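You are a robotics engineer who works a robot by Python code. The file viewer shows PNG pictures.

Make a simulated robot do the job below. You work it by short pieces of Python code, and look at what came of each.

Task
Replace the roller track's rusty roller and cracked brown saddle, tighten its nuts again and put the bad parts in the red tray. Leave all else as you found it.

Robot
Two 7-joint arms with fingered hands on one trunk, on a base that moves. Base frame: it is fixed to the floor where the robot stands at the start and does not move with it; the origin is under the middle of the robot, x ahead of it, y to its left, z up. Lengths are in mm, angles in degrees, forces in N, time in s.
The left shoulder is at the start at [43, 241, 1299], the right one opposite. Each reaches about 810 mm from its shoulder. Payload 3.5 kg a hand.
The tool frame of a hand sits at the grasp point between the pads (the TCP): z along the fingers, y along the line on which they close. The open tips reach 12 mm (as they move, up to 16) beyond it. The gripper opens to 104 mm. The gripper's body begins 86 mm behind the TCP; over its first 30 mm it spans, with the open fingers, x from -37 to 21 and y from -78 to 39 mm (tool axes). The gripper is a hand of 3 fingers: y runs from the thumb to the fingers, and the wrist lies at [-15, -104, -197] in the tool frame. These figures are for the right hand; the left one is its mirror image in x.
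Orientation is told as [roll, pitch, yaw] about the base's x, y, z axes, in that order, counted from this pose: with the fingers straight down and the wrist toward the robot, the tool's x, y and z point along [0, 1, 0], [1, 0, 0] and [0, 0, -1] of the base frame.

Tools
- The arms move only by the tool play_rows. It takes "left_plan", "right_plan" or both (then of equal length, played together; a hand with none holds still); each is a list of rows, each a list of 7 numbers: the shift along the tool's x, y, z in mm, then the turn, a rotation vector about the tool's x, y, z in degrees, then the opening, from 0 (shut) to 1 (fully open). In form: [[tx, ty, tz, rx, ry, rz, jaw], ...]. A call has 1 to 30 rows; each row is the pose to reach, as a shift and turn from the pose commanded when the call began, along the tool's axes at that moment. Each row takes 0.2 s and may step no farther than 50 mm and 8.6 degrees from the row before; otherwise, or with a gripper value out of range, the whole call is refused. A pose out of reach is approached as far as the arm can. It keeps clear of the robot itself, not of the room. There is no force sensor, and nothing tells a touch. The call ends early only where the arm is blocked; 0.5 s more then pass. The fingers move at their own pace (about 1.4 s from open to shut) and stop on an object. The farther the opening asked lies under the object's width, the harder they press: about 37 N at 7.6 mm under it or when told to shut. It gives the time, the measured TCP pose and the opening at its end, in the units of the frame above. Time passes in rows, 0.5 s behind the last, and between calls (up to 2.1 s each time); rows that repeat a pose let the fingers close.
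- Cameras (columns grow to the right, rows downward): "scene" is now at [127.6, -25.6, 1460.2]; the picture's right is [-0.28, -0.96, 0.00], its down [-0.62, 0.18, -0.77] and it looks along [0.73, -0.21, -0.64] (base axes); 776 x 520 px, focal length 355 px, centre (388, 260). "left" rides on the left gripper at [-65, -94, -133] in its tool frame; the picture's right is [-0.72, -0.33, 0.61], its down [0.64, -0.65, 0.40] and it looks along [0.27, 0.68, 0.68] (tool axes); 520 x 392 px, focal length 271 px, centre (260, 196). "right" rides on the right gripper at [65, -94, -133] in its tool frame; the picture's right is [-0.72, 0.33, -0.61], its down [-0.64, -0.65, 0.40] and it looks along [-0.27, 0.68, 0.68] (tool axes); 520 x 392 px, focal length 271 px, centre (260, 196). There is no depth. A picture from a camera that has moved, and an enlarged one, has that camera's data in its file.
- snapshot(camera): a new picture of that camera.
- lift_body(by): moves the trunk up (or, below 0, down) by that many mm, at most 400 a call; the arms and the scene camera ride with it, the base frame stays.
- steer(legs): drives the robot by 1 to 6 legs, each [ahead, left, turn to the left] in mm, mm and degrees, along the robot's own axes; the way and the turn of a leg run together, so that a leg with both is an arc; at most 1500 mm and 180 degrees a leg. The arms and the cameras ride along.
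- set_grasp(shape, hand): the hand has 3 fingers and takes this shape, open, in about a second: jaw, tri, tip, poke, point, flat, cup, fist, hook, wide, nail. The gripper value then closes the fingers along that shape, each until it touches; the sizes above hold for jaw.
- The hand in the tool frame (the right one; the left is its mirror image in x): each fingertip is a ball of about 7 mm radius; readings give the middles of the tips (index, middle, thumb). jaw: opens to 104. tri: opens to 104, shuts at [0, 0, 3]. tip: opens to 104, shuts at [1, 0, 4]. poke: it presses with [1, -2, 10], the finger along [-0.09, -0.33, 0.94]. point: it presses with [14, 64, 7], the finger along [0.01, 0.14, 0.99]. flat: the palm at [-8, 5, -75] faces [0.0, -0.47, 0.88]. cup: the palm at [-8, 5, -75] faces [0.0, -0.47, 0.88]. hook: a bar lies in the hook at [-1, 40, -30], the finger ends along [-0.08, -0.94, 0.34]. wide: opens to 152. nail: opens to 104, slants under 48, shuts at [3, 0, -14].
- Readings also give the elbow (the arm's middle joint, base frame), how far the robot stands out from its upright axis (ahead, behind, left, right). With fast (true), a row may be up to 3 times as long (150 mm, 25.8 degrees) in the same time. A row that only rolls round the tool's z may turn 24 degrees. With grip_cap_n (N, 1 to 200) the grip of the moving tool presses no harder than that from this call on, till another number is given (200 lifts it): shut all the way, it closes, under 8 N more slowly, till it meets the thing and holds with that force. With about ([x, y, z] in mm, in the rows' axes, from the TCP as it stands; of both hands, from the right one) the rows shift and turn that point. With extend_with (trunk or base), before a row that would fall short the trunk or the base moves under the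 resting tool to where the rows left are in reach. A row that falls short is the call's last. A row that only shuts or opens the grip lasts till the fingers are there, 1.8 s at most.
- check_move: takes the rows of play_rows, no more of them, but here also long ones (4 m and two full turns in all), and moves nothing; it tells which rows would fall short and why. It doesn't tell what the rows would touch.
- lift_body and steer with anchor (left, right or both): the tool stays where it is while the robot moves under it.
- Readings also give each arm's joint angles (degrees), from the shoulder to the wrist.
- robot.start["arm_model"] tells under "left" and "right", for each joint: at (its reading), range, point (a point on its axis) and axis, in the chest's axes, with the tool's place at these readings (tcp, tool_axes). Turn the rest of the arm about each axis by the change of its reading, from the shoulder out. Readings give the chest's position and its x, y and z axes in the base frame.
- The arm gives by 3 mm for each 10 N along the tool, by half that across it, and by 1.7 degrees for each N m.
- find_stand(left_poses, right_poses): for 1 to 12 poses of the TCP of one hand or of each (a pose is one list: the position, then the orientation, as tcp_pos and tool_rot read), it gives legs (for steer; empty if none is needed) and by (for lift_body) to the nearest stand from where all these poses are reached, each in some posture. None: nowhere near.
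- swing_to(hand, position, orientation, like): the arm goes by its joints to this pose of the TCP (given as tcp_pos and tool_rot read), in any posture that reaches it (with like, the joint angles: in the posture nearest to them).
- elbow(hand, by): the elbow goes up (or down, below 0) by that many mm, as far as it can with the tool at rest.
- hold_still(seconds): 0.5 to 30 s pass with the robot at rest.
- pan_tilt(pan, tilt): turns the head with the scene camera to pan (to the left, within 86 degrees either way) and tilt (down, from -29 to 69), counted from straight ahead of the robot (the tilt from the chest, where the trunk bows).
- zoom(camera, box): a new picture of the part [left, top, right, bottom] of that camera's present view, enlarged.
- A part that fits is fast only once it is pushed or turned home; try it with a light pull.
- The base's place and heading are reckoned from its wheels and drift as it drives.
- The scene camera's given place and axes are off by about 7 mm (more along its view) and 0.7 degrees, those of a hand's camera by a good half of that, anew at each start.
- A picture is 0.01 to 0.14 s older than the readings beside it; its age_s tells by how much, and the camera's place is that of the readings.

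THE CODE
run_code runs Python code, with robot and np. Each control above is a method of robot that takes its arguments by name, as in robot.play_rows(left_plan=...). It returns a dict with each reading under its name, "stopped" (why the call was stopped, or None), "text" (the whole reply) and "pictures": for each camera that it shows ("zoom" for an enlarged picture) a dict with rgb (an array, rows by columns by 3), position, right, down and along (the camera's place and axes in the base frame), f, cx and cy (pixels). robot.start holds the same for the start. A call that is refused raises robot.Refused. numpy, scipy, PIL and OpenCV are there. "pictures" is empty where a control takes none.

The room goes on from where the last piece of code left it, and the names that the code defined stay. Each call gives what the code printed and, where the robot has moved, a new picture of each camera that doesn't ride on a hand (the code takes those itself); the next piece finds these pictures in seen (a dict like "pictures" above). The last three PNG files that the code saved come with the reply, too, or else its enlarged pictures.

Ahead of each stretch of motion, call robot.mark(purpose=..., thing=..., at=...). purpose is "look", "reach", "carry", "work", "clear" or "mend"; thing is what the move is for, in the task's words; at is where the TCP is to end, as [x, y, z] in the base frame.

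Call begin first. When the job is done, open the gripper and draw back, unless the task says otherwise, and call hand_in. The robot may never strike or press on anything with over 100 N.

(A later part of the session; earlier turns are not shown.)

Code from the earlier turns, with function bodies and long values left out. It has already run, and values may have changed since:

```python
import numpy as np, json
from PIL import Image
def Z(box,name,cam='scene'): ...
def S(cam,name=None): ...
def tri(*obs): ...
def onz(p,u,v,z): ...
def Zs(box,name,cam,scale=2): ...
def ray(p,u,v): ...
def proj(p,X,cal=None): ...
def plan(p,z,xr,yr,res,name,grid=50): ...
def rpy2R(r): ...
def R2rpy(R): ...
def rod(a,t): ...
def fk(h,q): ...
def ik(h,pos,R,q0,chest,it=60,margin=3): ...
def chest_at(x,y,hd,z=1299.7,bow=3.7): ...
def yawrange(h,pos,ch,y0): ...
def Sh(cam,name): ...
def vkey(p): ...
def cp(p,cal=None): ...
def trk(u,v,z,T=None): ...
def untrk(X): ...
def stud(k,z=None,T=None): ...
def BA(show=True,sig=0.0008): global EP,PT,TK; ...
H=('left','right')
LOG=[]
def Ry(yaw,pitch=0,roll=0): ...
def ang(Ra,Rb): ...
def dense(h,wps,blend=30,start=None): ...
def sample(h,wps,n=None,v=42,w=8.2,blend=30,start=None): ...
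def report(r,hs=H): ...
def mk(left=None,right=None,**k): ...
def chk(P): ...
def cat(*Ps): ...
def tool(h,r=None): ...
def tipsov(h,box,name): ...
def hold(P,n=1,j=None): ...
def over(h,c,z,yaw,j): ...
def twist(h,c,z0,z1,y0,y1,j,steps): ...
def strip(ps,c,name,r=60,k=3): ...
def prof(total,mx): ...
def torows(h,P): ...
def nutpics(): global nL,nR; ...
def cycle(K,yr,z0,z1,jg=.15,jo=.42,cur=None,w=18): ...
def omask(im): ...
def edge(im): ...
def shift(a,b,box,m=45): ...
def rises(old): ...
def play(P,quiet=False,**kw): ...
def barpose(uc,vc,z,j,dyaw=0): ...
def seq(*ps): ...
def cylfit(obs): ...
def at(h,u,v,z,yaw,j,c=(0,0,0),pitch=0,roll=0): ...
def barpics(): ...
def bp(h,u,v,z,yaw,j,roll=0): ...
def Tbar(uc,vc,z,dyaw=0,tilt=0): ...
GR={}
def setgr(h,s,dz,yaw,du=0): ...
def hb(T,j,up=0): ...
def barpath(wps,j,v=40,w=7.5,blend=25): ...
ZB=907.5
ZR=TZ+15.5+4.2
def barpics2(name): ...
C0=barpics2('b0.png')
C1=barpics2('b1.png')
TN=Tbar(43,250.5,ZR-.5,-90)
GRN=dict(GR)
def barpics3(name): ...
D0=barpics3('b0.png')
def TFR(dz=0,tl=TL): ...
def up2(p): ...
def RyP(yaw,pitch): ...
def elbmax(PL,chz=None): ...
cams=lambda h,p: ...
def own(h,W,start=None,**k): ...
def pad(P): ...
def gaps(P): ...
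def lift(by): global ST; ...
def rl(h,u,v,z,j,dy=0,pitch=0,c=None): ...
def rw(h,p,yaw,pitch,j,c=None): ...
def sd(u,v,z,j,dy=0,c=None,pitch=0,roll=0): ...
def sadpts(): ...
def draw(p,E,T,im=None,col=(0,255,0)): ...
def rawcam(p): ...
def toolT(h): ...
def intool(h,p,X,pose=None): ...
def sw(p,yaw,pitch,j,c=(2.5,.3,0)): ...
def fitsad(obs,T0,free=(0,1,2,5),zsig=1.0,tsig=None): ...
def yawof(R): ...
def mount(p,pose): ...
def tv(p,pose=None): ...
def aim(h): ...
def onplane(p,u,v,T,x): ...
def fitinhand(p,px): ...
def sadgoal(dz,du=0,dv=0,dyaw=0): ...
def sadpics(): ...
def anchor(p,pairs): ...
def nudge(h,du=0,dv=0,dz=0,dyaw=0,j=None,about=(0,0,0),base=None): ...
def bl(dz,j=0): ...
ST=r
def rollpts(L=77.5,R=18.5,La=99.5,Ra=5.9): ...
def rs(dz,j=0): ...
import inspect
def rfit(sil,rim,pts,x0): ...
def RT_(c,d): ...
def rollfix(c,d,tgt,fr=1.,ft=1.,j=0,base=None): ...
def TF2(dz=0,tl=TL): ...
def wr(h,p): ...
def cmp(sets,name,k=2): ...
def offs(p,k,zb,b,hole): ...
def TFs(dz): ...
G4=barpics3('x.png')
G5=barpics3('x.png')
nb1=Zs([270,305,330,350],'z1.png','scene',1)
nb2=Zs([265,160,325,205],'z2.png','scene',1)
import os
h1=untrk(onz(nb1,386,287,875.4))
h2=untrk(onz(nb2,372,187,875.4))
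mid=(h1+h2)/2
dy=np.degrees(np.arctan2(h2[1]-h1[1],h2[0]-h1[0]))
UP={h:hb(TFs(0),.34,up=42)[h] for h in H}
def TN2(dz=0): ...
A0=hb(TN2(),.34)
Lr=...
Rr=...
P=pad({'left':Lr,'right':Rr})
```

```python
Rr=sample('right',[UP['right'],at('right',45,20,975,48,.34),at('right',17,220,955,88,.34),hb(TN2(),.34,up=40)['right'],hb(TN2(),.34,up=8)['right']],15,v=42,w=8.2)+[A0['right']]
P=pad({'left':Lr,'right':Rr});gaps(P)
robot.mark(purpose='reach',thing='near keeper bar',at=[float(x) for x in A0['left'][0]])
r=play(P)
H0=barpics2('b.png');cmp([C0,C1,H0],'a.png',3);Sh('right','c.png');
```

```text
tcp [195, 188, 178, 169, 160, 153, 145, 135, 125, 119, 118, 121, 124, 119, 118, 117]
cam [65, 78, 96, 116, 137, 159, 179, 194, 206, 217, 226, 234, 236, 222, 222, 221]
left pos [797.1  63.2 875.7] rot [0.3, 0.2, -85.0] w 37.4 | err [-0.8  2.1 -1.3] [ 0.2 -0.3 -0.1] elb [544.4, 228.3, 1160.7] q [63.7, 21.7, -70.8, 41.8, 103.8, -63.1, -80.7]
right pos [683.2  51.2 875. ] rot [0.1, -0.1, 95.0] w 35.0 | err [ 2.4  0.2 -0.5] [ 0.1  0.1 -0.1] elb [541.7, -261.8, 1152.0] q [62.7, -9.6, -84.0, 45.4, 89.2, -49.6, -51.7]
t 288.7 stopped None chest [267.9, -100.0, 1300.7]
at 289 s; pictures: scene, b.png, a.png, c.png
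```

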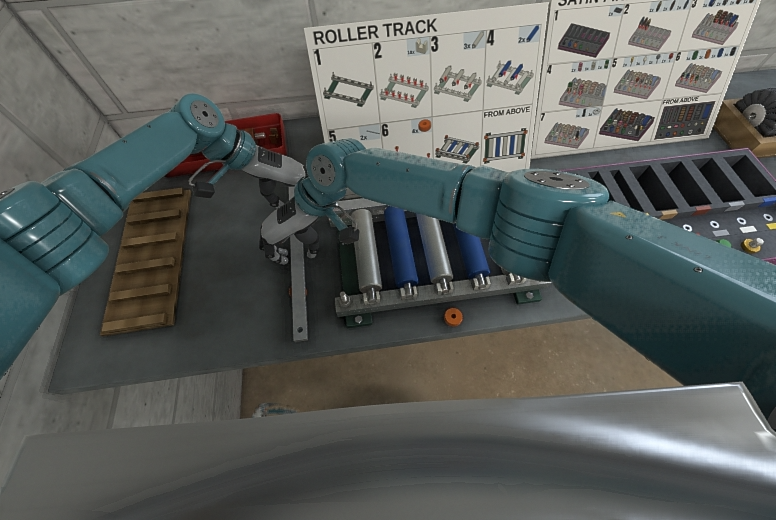

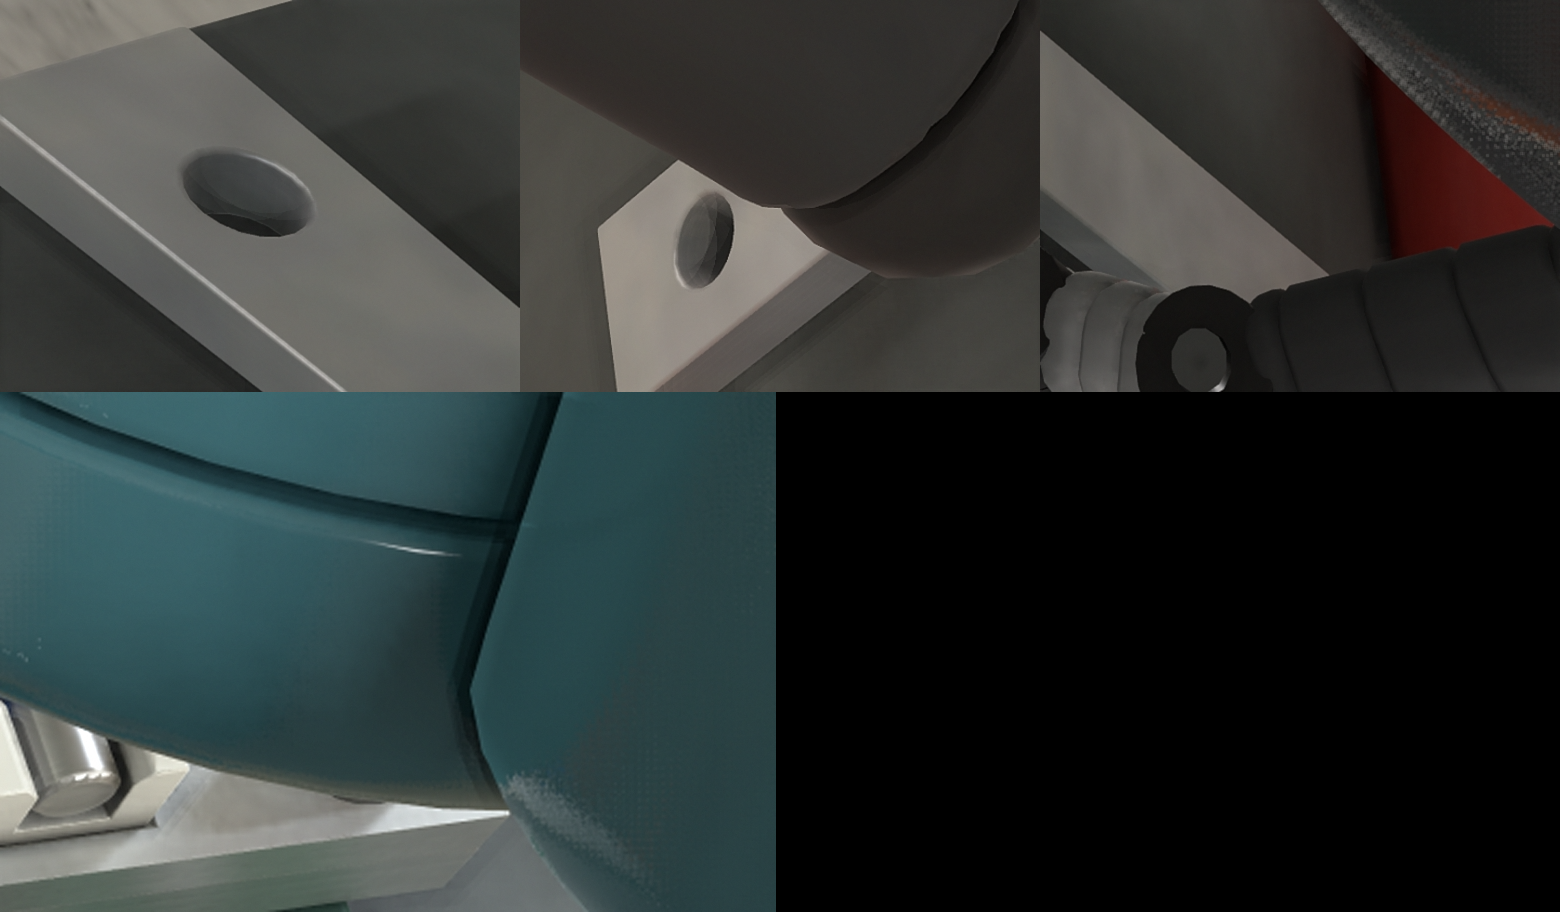

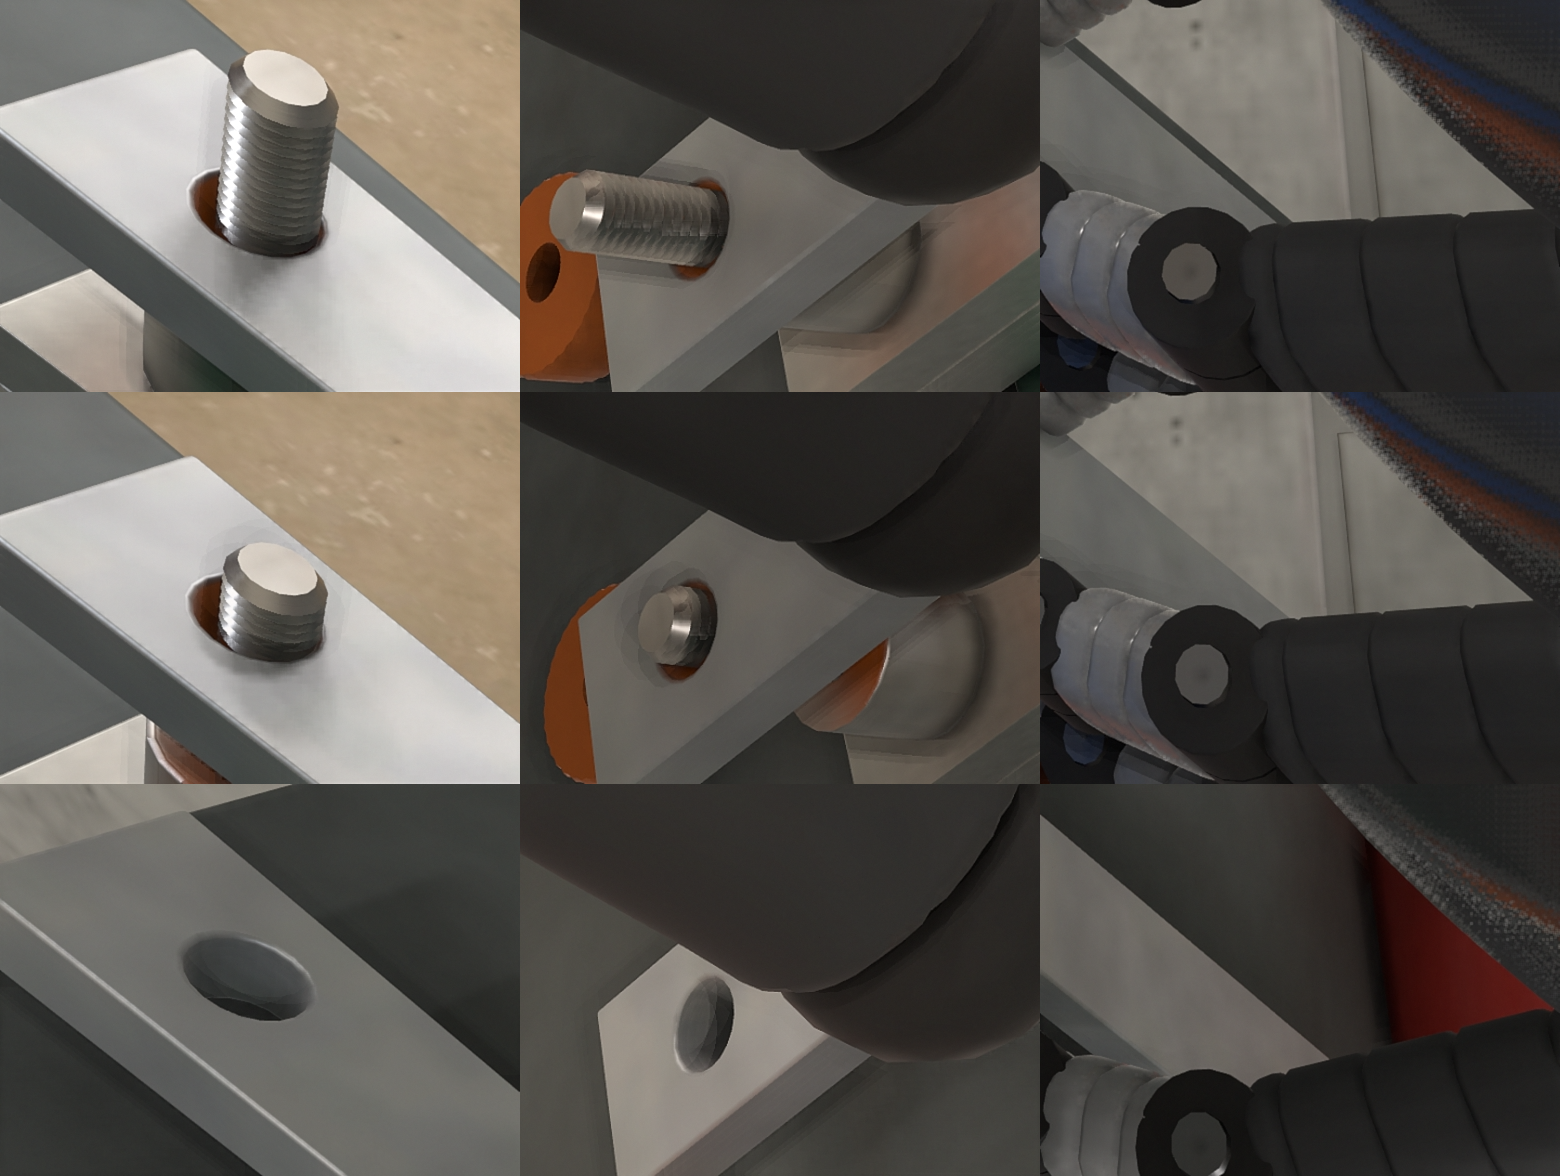

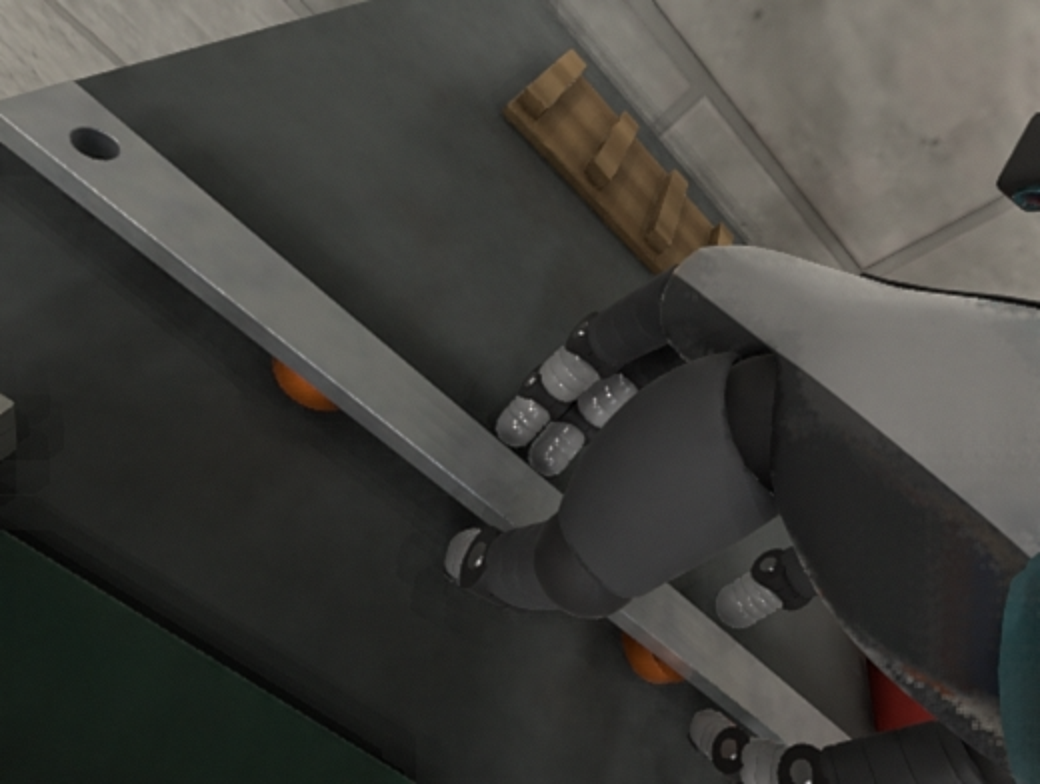

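```python
robot.mark(purpose='carry',thing='near keeper bar',at=[float(x) for x in hb(Tbar(-93,0,ZB),.12)['left'][0]])
r=play(seq(hb(TN2(),.12),hb(TN2(4),.12),hb(TN2(12),.12)),grip_cap_n=25)
H1=barpics2('b.png');print(ST['left_fingertips'],ST['right_fingertips'])
PB=barpath([TN2(12),Tbar(43,250.5,945,-90),Tbar(-55,100,965,-38),Tbar(-88,10,960,-4),Tbar(-93,0,ZB+31)],.12,v=32,w=6.5)
print(elbmax(PB['left']));chk(PB);cmp([C1,H1],'a.png',3)
```

```text
left pos [799.   61.9 889.2] rot [0.3, 0.2, -85.0] w 18.0 | err [1.1 0.8 0.2] [ 0.2 -0.3 -0.1] elb [544.6, 235.7, 1167.9] q [64.3, 23.2, -70.7, 45.1, 103.2, -63.5, -78.3]
right pos [682.6  52.1 885.6] rot [0.0, -0.1, 95.0] w 18.1 | err [ 1.8  1.1 -1.9] [ 0.1  0.  -0.1] elb [545.1, -269.0, 1152.6] q [63.8, -8.4, -84.0, 48.5, 88.5, -50.3, -49.2]
t 290.6 stopped None chest [268.2, -100.0, 1300.7]
[[-7.1, 15.0, 2.7], [11.2, 16.5, 3.7], [0.3, -16.4, 2.1]] [[7.1, 15.4, 2.7], [-10.6, 17.1, 4.0], [-0.9, -14.3, 2.0]]
[246, 261, 284, 300, 311, 319, 324, 324, 321, 313, 301, 283, 261, 235, 206, 176, 166]
17 rows: every row is in reach
left fingertips at the last pose, as now bent (base frame): [[598.0, -121.0, 940.0], [598.0, -103.0, 939.0], [566.0, -116.0, 941.0]]
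right fingertips at the last pose, as now bent (base frame): [[576.0, -238.0, 939.0], [574.0, -221.0, 938.0], [606.0, -230.0, 940.0]]
at 291 s; pictures: scene, b.png, a.png
```

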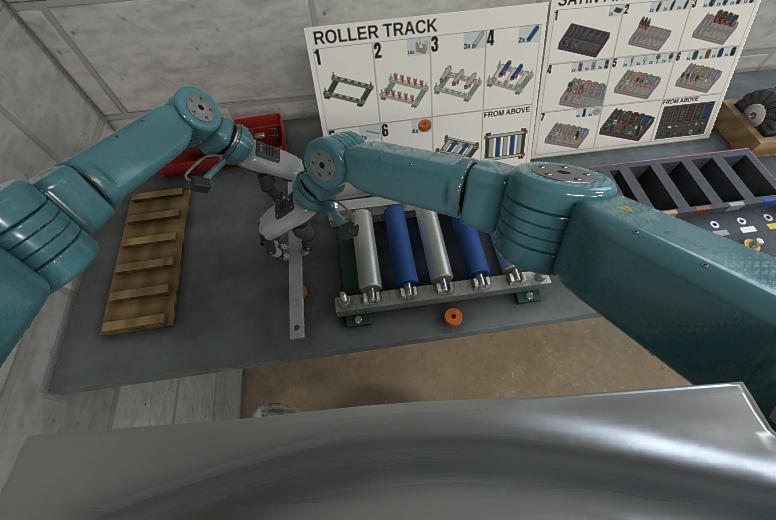

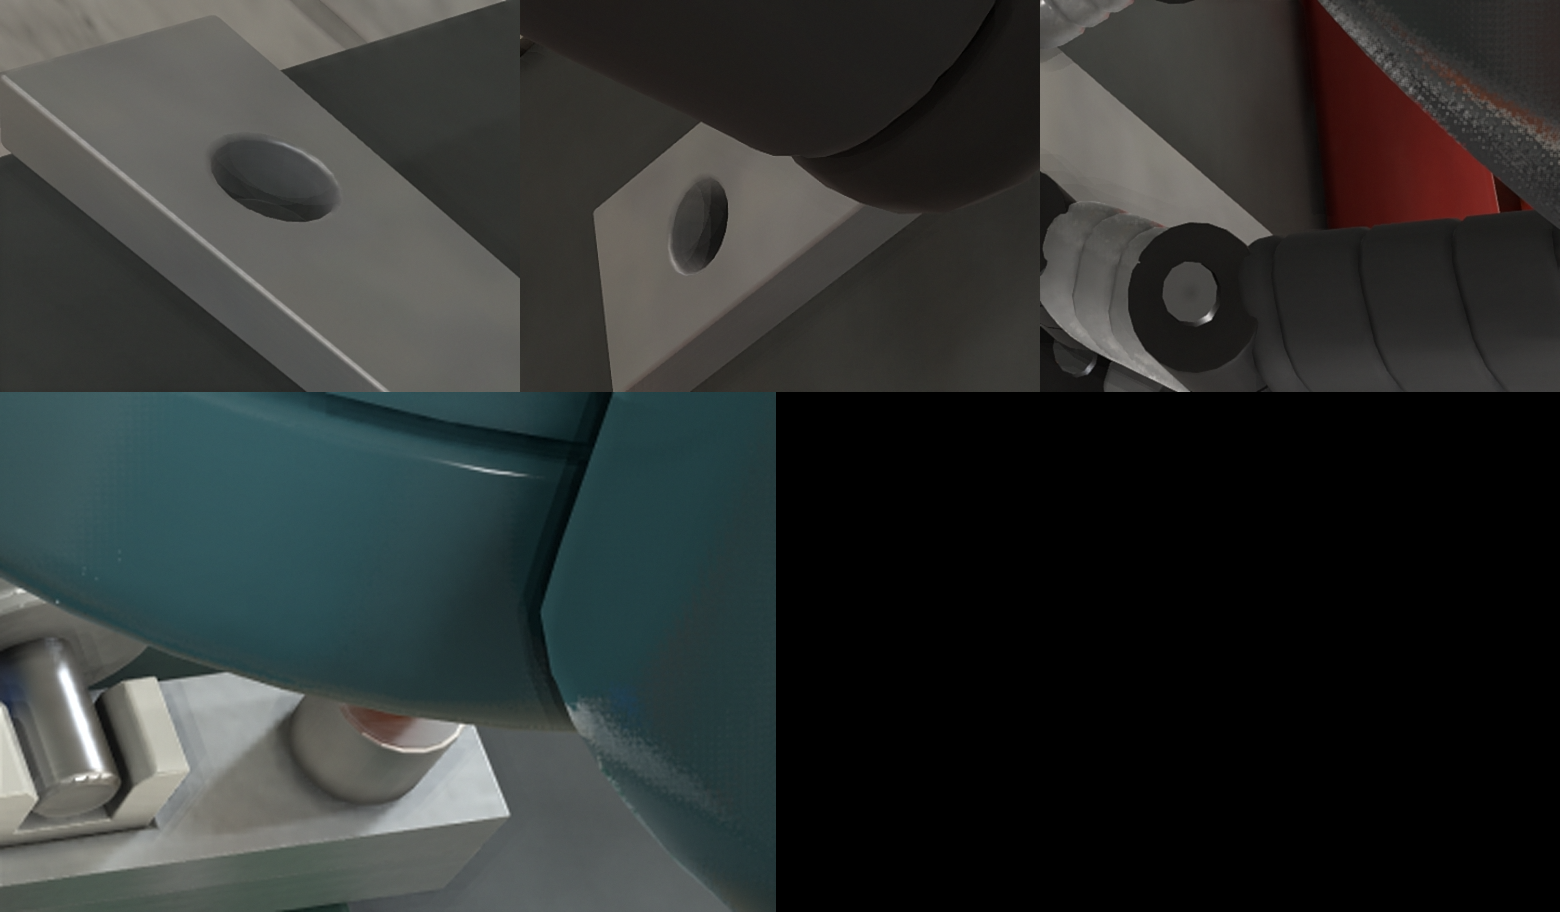

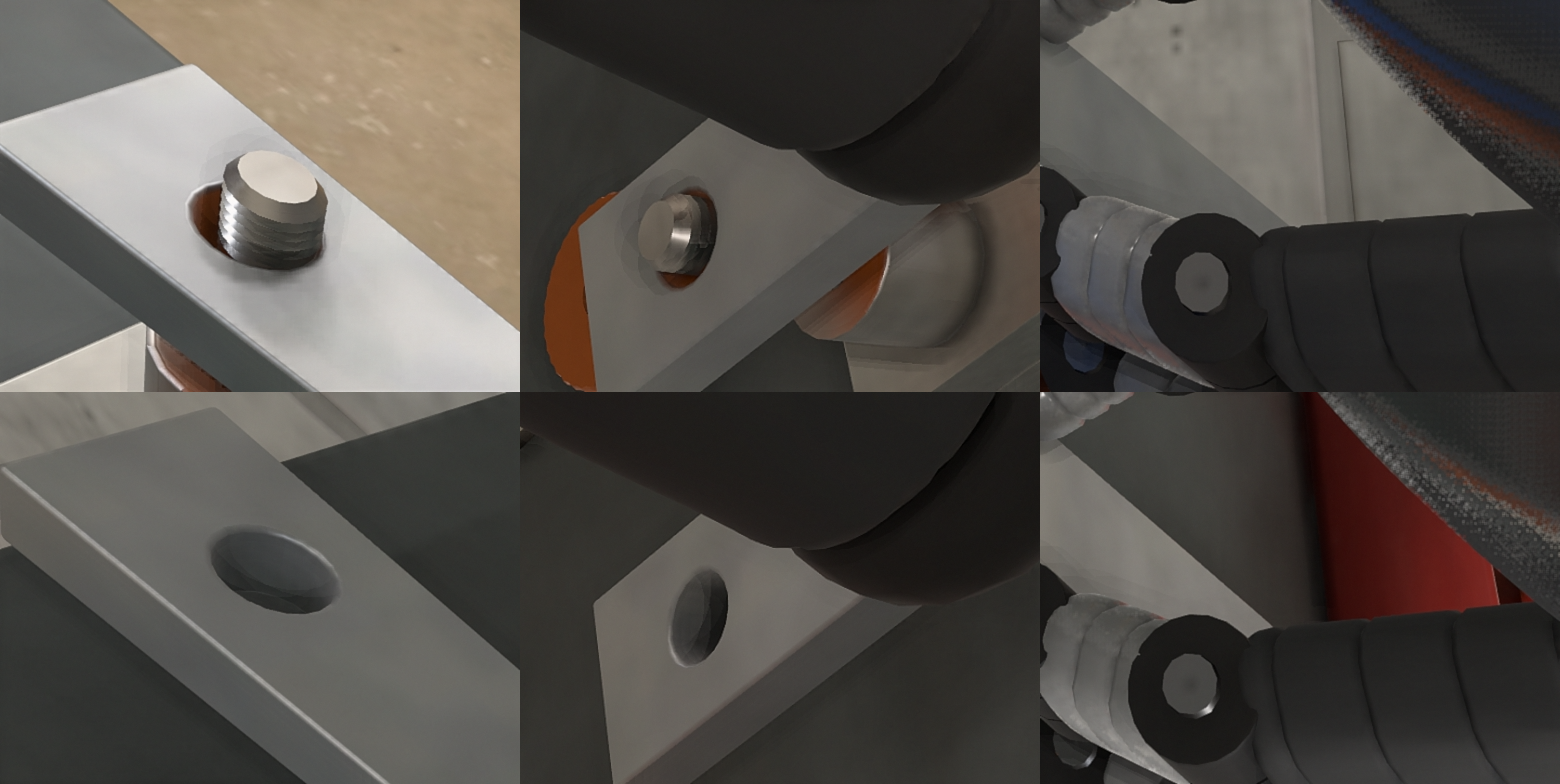

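```python
r=play(PB)
print(ST['left_fingertips'],ST['right_fingertips'])
q1=Zs([170,280,260,348],'a.png','left',2);q2=Zs([0,40,120,130],'b.png','right',2);q3=Zs([520,250,574,286],'c.png','scene',2)
for p,k,h in((q1,'NL','left'),(q2,'NR','right'),(q3,'NR',None)):
    pp=tv(p,aim(h)) if h else p
    print([proj(pp,stud(k,z)).round().tolist() for z in (903.5,928.5,934.3,942.7)])
```

```text
left pos [ 582.5 -114.6  944.9] rot [0.0, -0.1, 4.0] w 18.1 | err [0.4 1.1 0.3] [ 0.  -0.1 -0.2] elb [506.3, 166.0, 1089.9] q [49.4, 10.2, -86.2, 117.8, 9.7, -110.3, 92.4]
right pos [ 590.5 -230.5  940.5] rot [-0.1, 0.0, -176.0] w 17.4 | err [ 0.4  1.7 -2.6] [ 0.1  0.  -0.2] elb [554.2, -446.1, 1189.1] q [71.3, 25.4, -88.7, 88.3, 101.9, -100.0, -119.4]
t 294.3 stopped None chest [268.3, -99.8, 1300.9]
[[-7.1, 15.0, 2.7], [11.2, 14.8, 2.9], [0.3, -16.4, 2.1]] [[7.1, 15.4, 2.7], [-10.6, 17.1, 4.0], [-0.5, -16.3, 1.7]]
[[645.0, 410.0], [377.0, 371.0], [308.0, 361.0], [203.0, 346.0]]
[[414.0, 726.0], [446.0, 493.0], [454.0, 431.0], [467.0, 335.0]]
[[664.0, 655.0], [829.0, 457.0], [870.0, 408.0], [929.0, 337.0]]
at 294 s; pictures: scene, a.png, b.png, c.png
```

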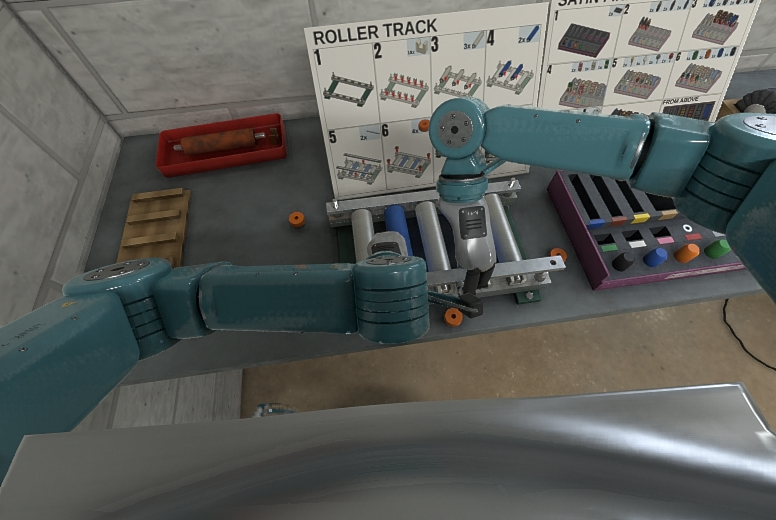

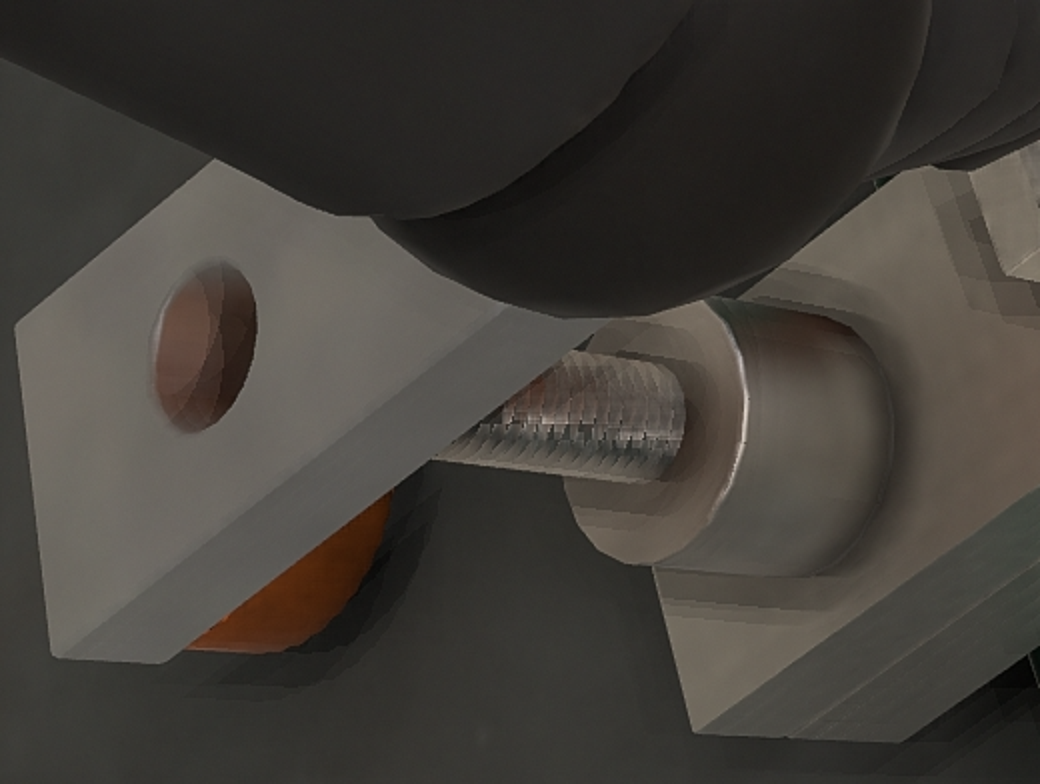

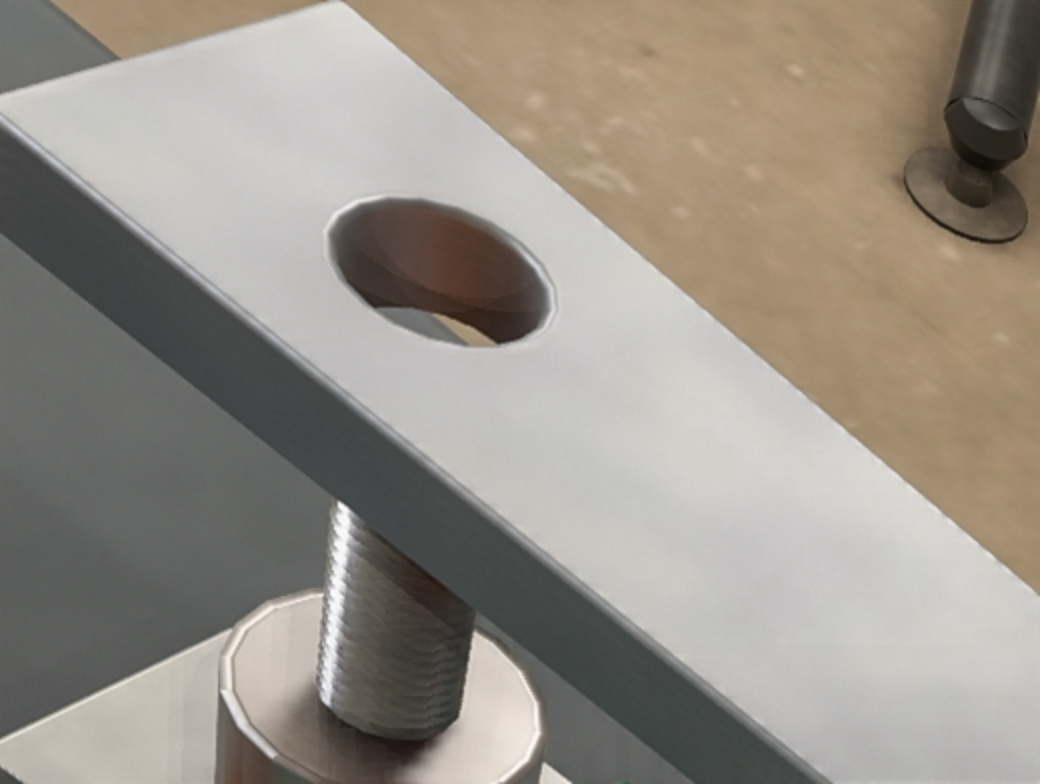

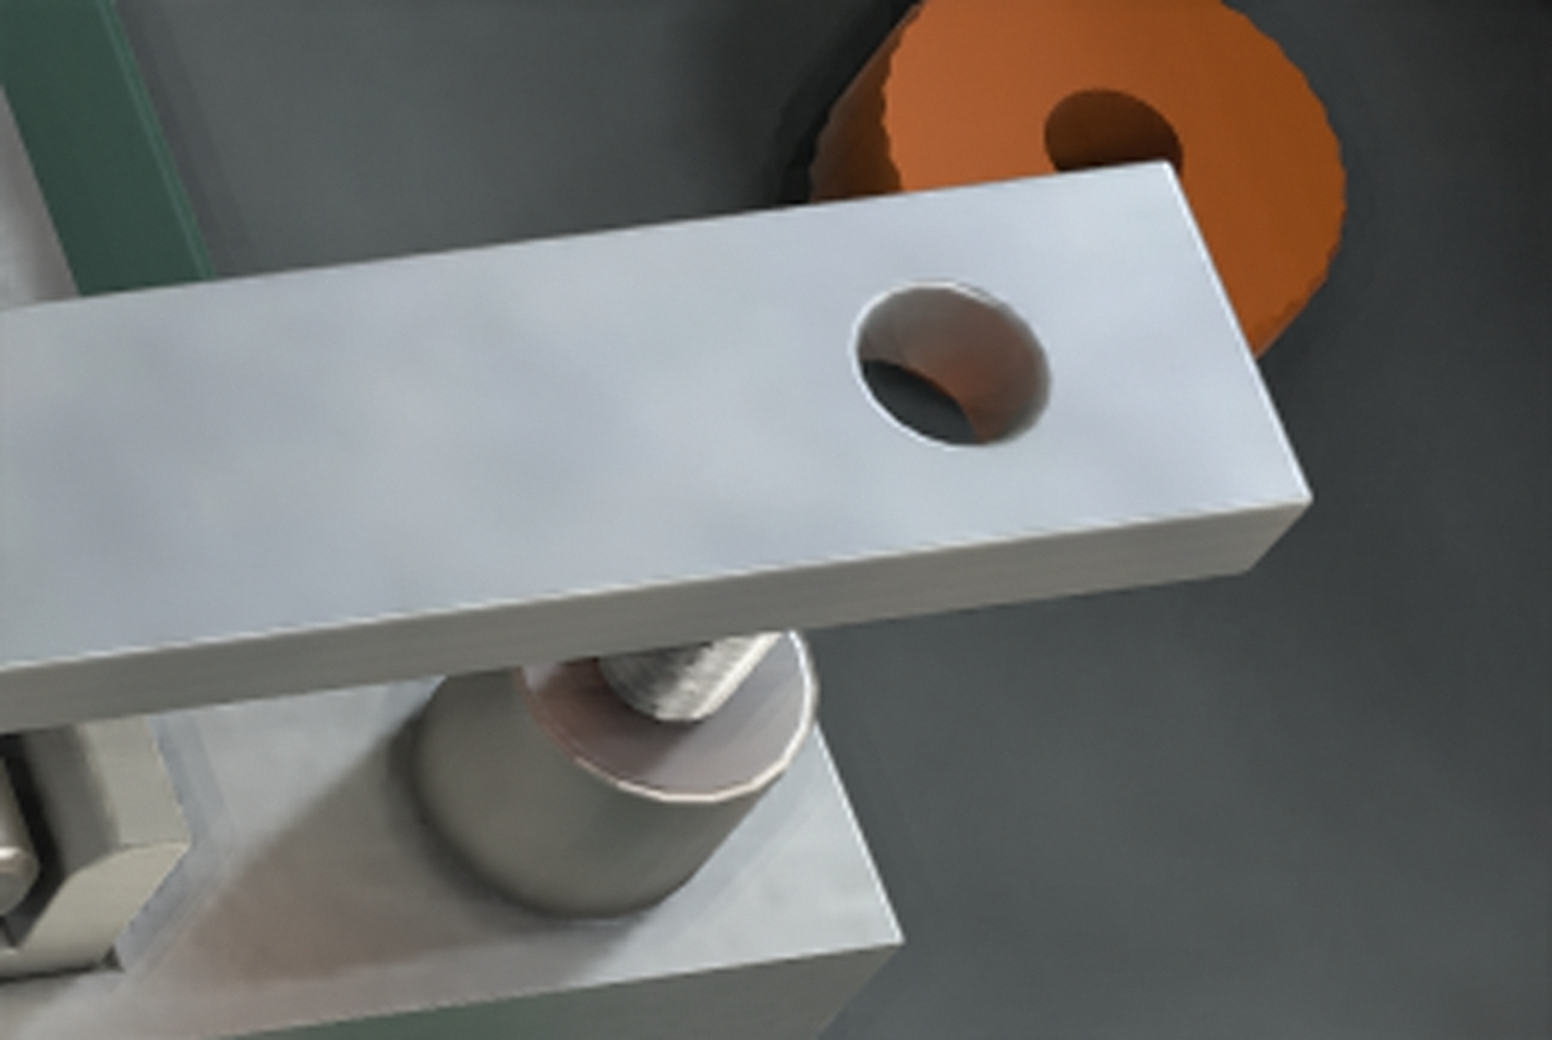

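```python
a1=offs(tv(q1,aim('left')),'NL',903.5,(655,424),(204,346))
a2=offs(tv(q2,aim('right')),'NR',903.5,(388,695),(441,271))
a3=offs(q3,'NR',903.5,(667,667),(952,364))
A=np.array([[a1[0],0,a1[1]],[0,a2[0],a2[1]],[0,a3[0],a3[1]]]);x=np.linalg.solve(A,[a1[2],a2[2],a3[2]]);print('uL,uR,v',x.round(2))
```

```text
anchor [-0.08 -0.78] [-0.  0.]
NL n 0.83 -0.56 off 0.82 z 943.7
anchor [1.85 1.97] [-0.  0.]
NR n -0.63 0.78 off 0.1 z 945.1
anchor [ 0.18 -0.21] [-0. -0.]
NR n -0.79 -0.61 off 1.29 z 942.7
uL,uR,v [ 0.49 -1.07 -0.73]
at 294 s; pictures: none, as the robot has not moved
```

```python
def TNs(dz): return Tbar(-93+.3,.73,ZB+dz,.27)
r=play(seq(hb(TNs(29),.12),hb(TNs(26),.12),hb(TNs(22),.12),hb(TNs(17),.12)))
H3=barpics2('b.png');print(ST['left_fingertips'],ST['right_fingertips'])
```

```text
left pos [ 582.5 -114.9  929.3] rot [0.2, -0.2, 4.4] w 18.1 | err [ 0.6  0.1 -1.3] [ 0.2 -0.2 -0. ] elb [500.1, 170.4, 1083.4] q [48.1, 10.7, -87.3, 116.1, 8.2, -108.3, 93.0]
right pos [ 592.  -229.3  928.2] rot [0.0, 0.0, -176.1] w 18.1 | err [ 1.5  2.2 -0.9] [ 0.   0.  -0.5] elb [550.6, -439.5, 1184.9] q [70.1, 24.5, -89.2, 86.4, 100.6, -99.1, -120.5]
t 295.6 stopped None chest [268.1, -100.1, 1301.0]
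[[-7.1, 15.0, 2.7], [11.2, 14.8, 2.9], [0.3, -16.4, 2.1]] [[7.1, 15.4, 2.7], [-10.6, 16.8, 3.1], [-0.5, -16.3, 1.7]]
at 296 s; pictures: scene, b.png
```

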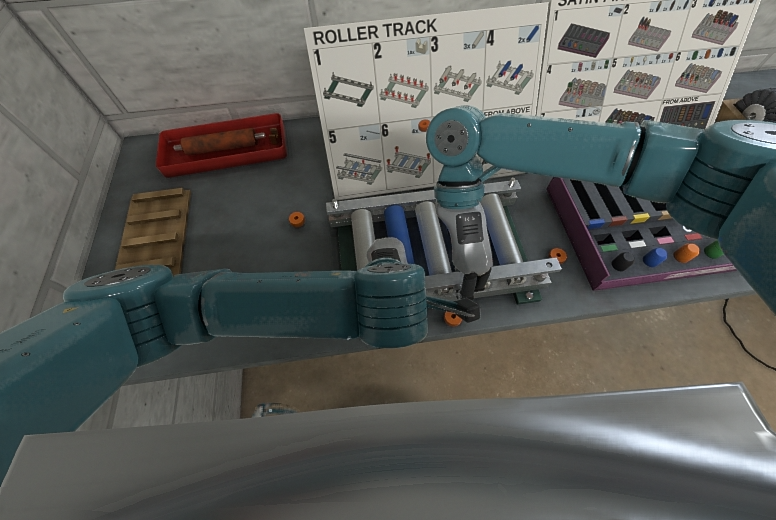

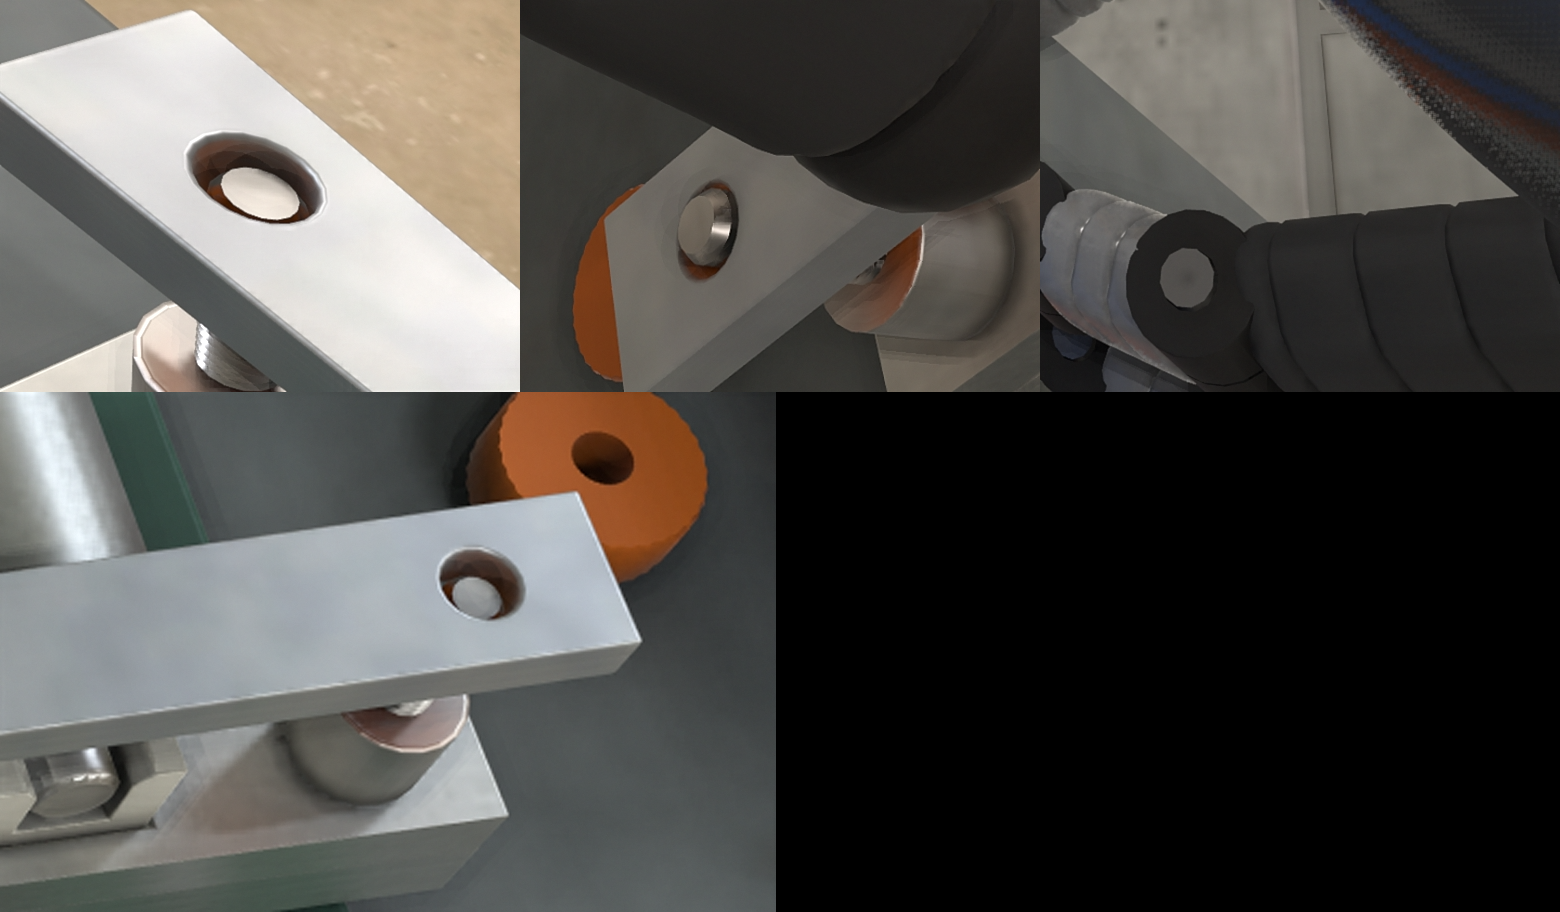

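```python
r=play(seq(hb(TNs(10),.12),hb(TNs(3.5),.12),hb(TNs(-.5),.12)),quiet=True)
robot.mark(purpose='clear',thing='near keeper bar',at=[float(x) for x in hb(TNs(0),.34,up=40)['left'][0]])
r=play(seq(hb(TNs(-.5),.34)))
H5=barpics2('x.png');cmp([C0,H5],'a.png',3);os.remove('x.png')
Image.fromarray(np.hstack([C0[3]['rgb'],H5[3]['rgb']])).save('b.png')
S1=Sh('left','c.png')
```

```text
left pos [ 582.4 -114.9  912. ] rot [0.1, -0.2, 4.4] w 38.5 | err [ 0.5  0.1 -1.1] [ 0.1 -0.2 -0. ] elb [494.7, 170.4, 1079.8] q [46.8, 11.0, -88.4, 113.9, 6.6, -105.6, 93.4]
right pos [ 592.8 -230.1  909.5] rot [0.1, 0.1, -175.6] w 36.3 | err [ 2.3  1.4 -2.1] [-0.1 -0.1 -0. ] elb [548.0, -437.1, 1177.3] q [68.5, 23.7, -89.9, 84.3, 98.9, -98.1, -122.6]
t 298.2 stopped None chest [267.9, -100.1, 1301.0]
at 298 s; pictures: scene, a.png, b.png, c.png
```

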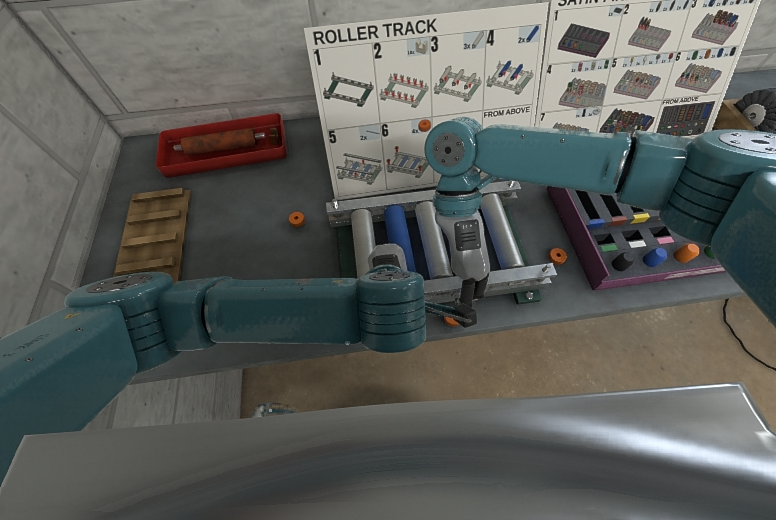

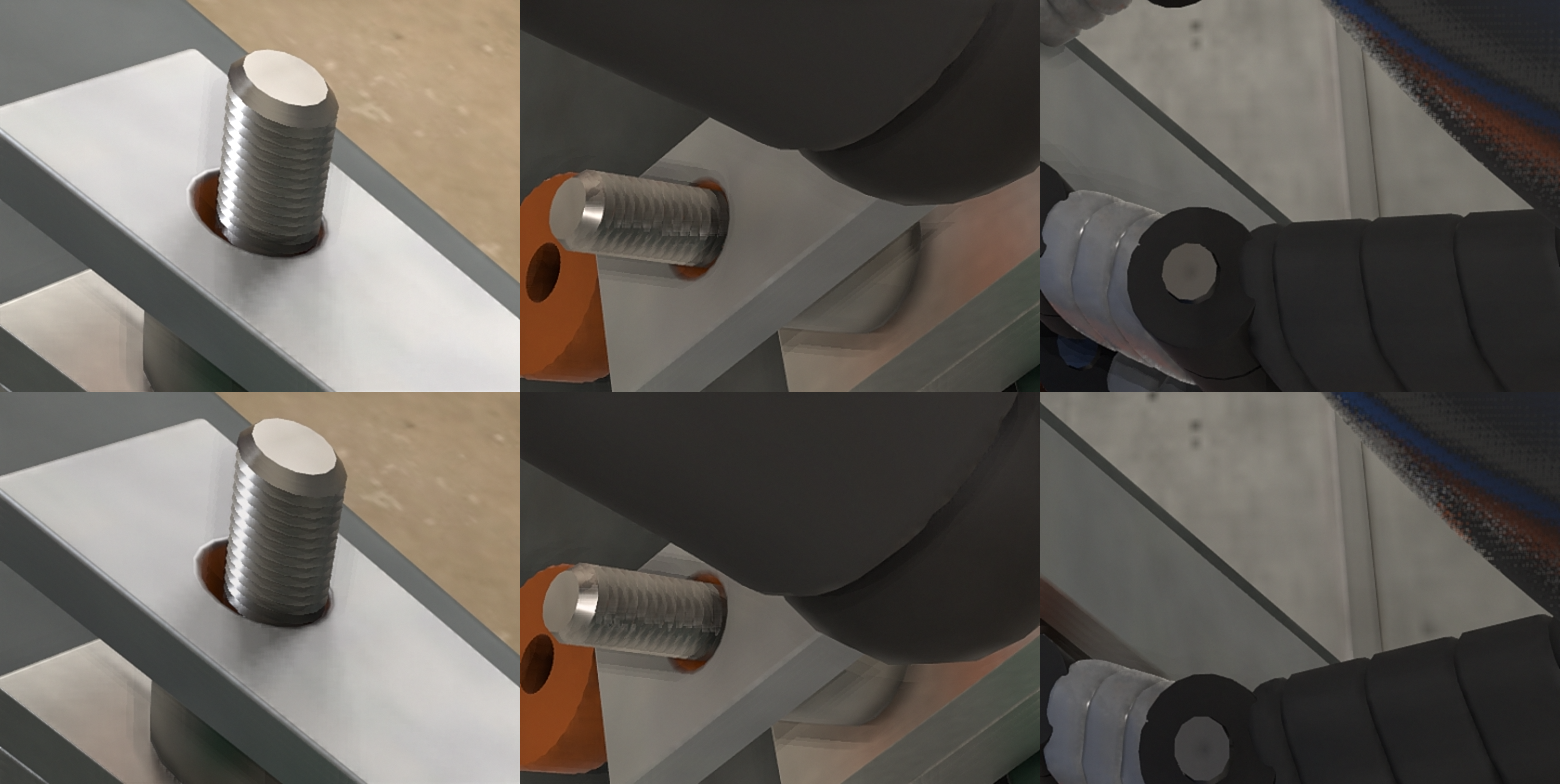

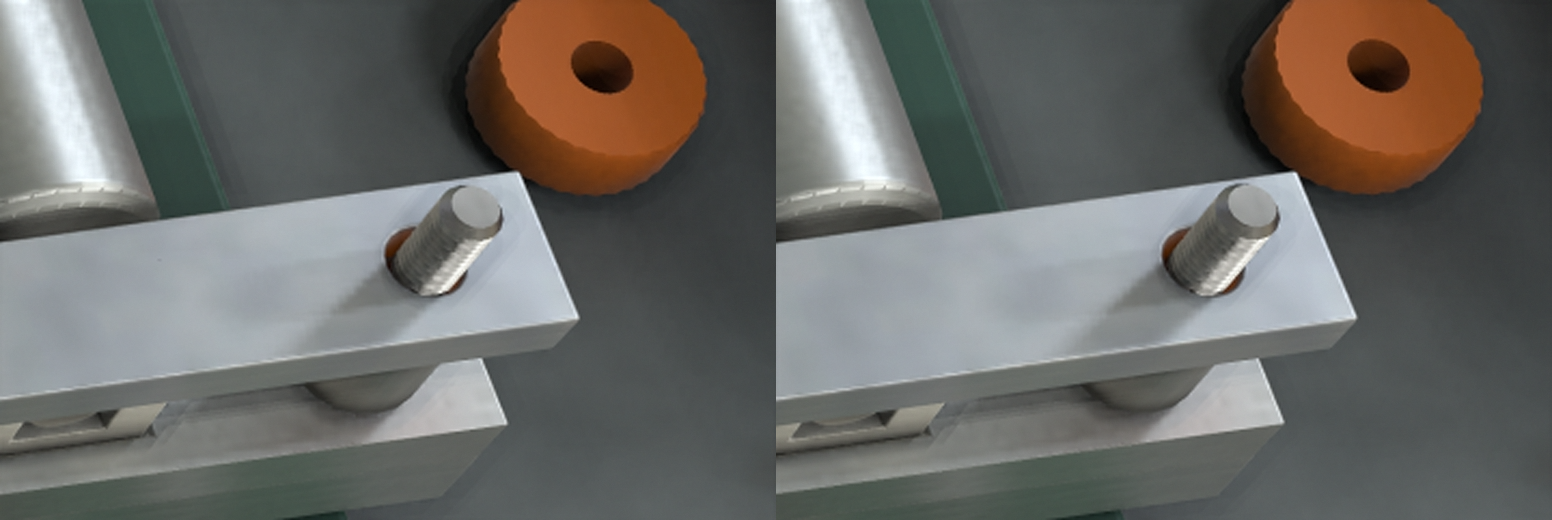

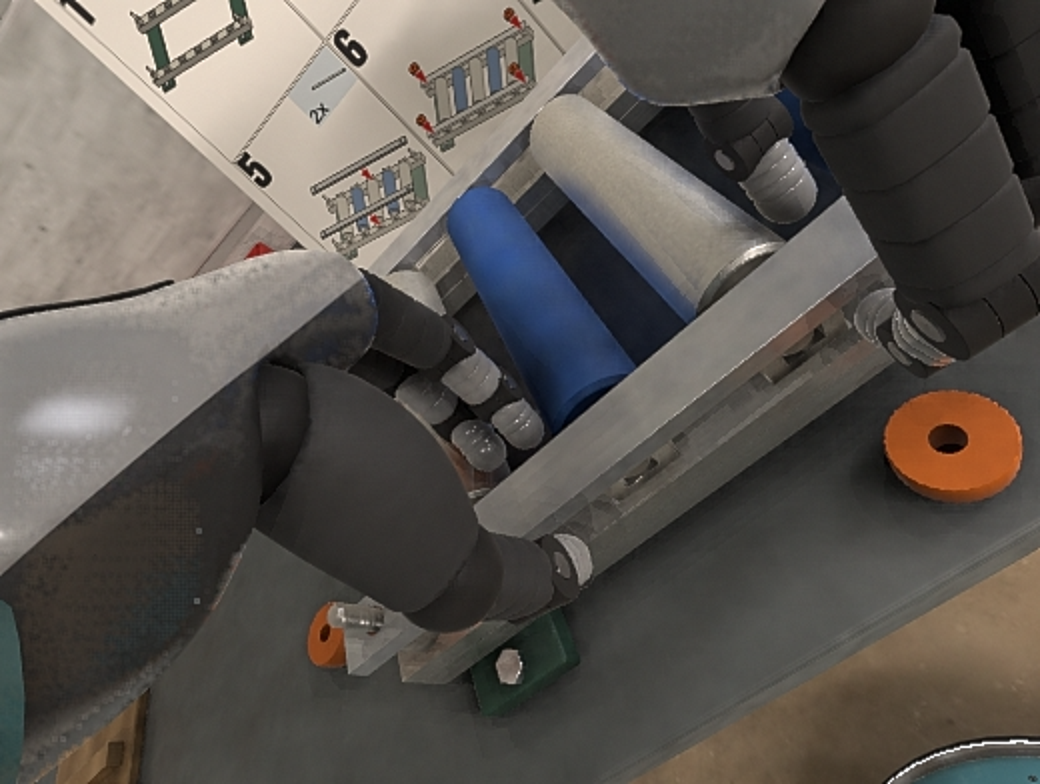

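```python
z1=Zs([275,203,320,233],'z1.png','scene',1);z2=Zs([535,240,580,270],'z2.png','scene',1)
z3=Zs([435,190,520,254],'z3.png','left',1);z4=Zs([140,290,210,343],'z4.png','left',1)
im=np.zeros((520+392,1552,3),np.uint8);im[:520]=np.hstack([z1['rgb'],z2['rgb']]);im[520:,:1040]=np.hstack([z3['rgb'],z4['rgb']])
Image.fromarray(im).save('a.png')
for i in range(1,5):os.remove(f'z{i}.png')
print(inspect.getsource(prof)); print(len(LOG)); print(LOG[0] if len(str(LOG[0]))<600 else type(LOG[0]))
```

```text
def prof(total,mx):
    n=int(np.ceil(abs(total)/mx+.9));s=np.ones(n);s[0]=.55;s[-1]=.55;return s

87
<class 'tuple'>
at 298 s; pictures: a.png
```

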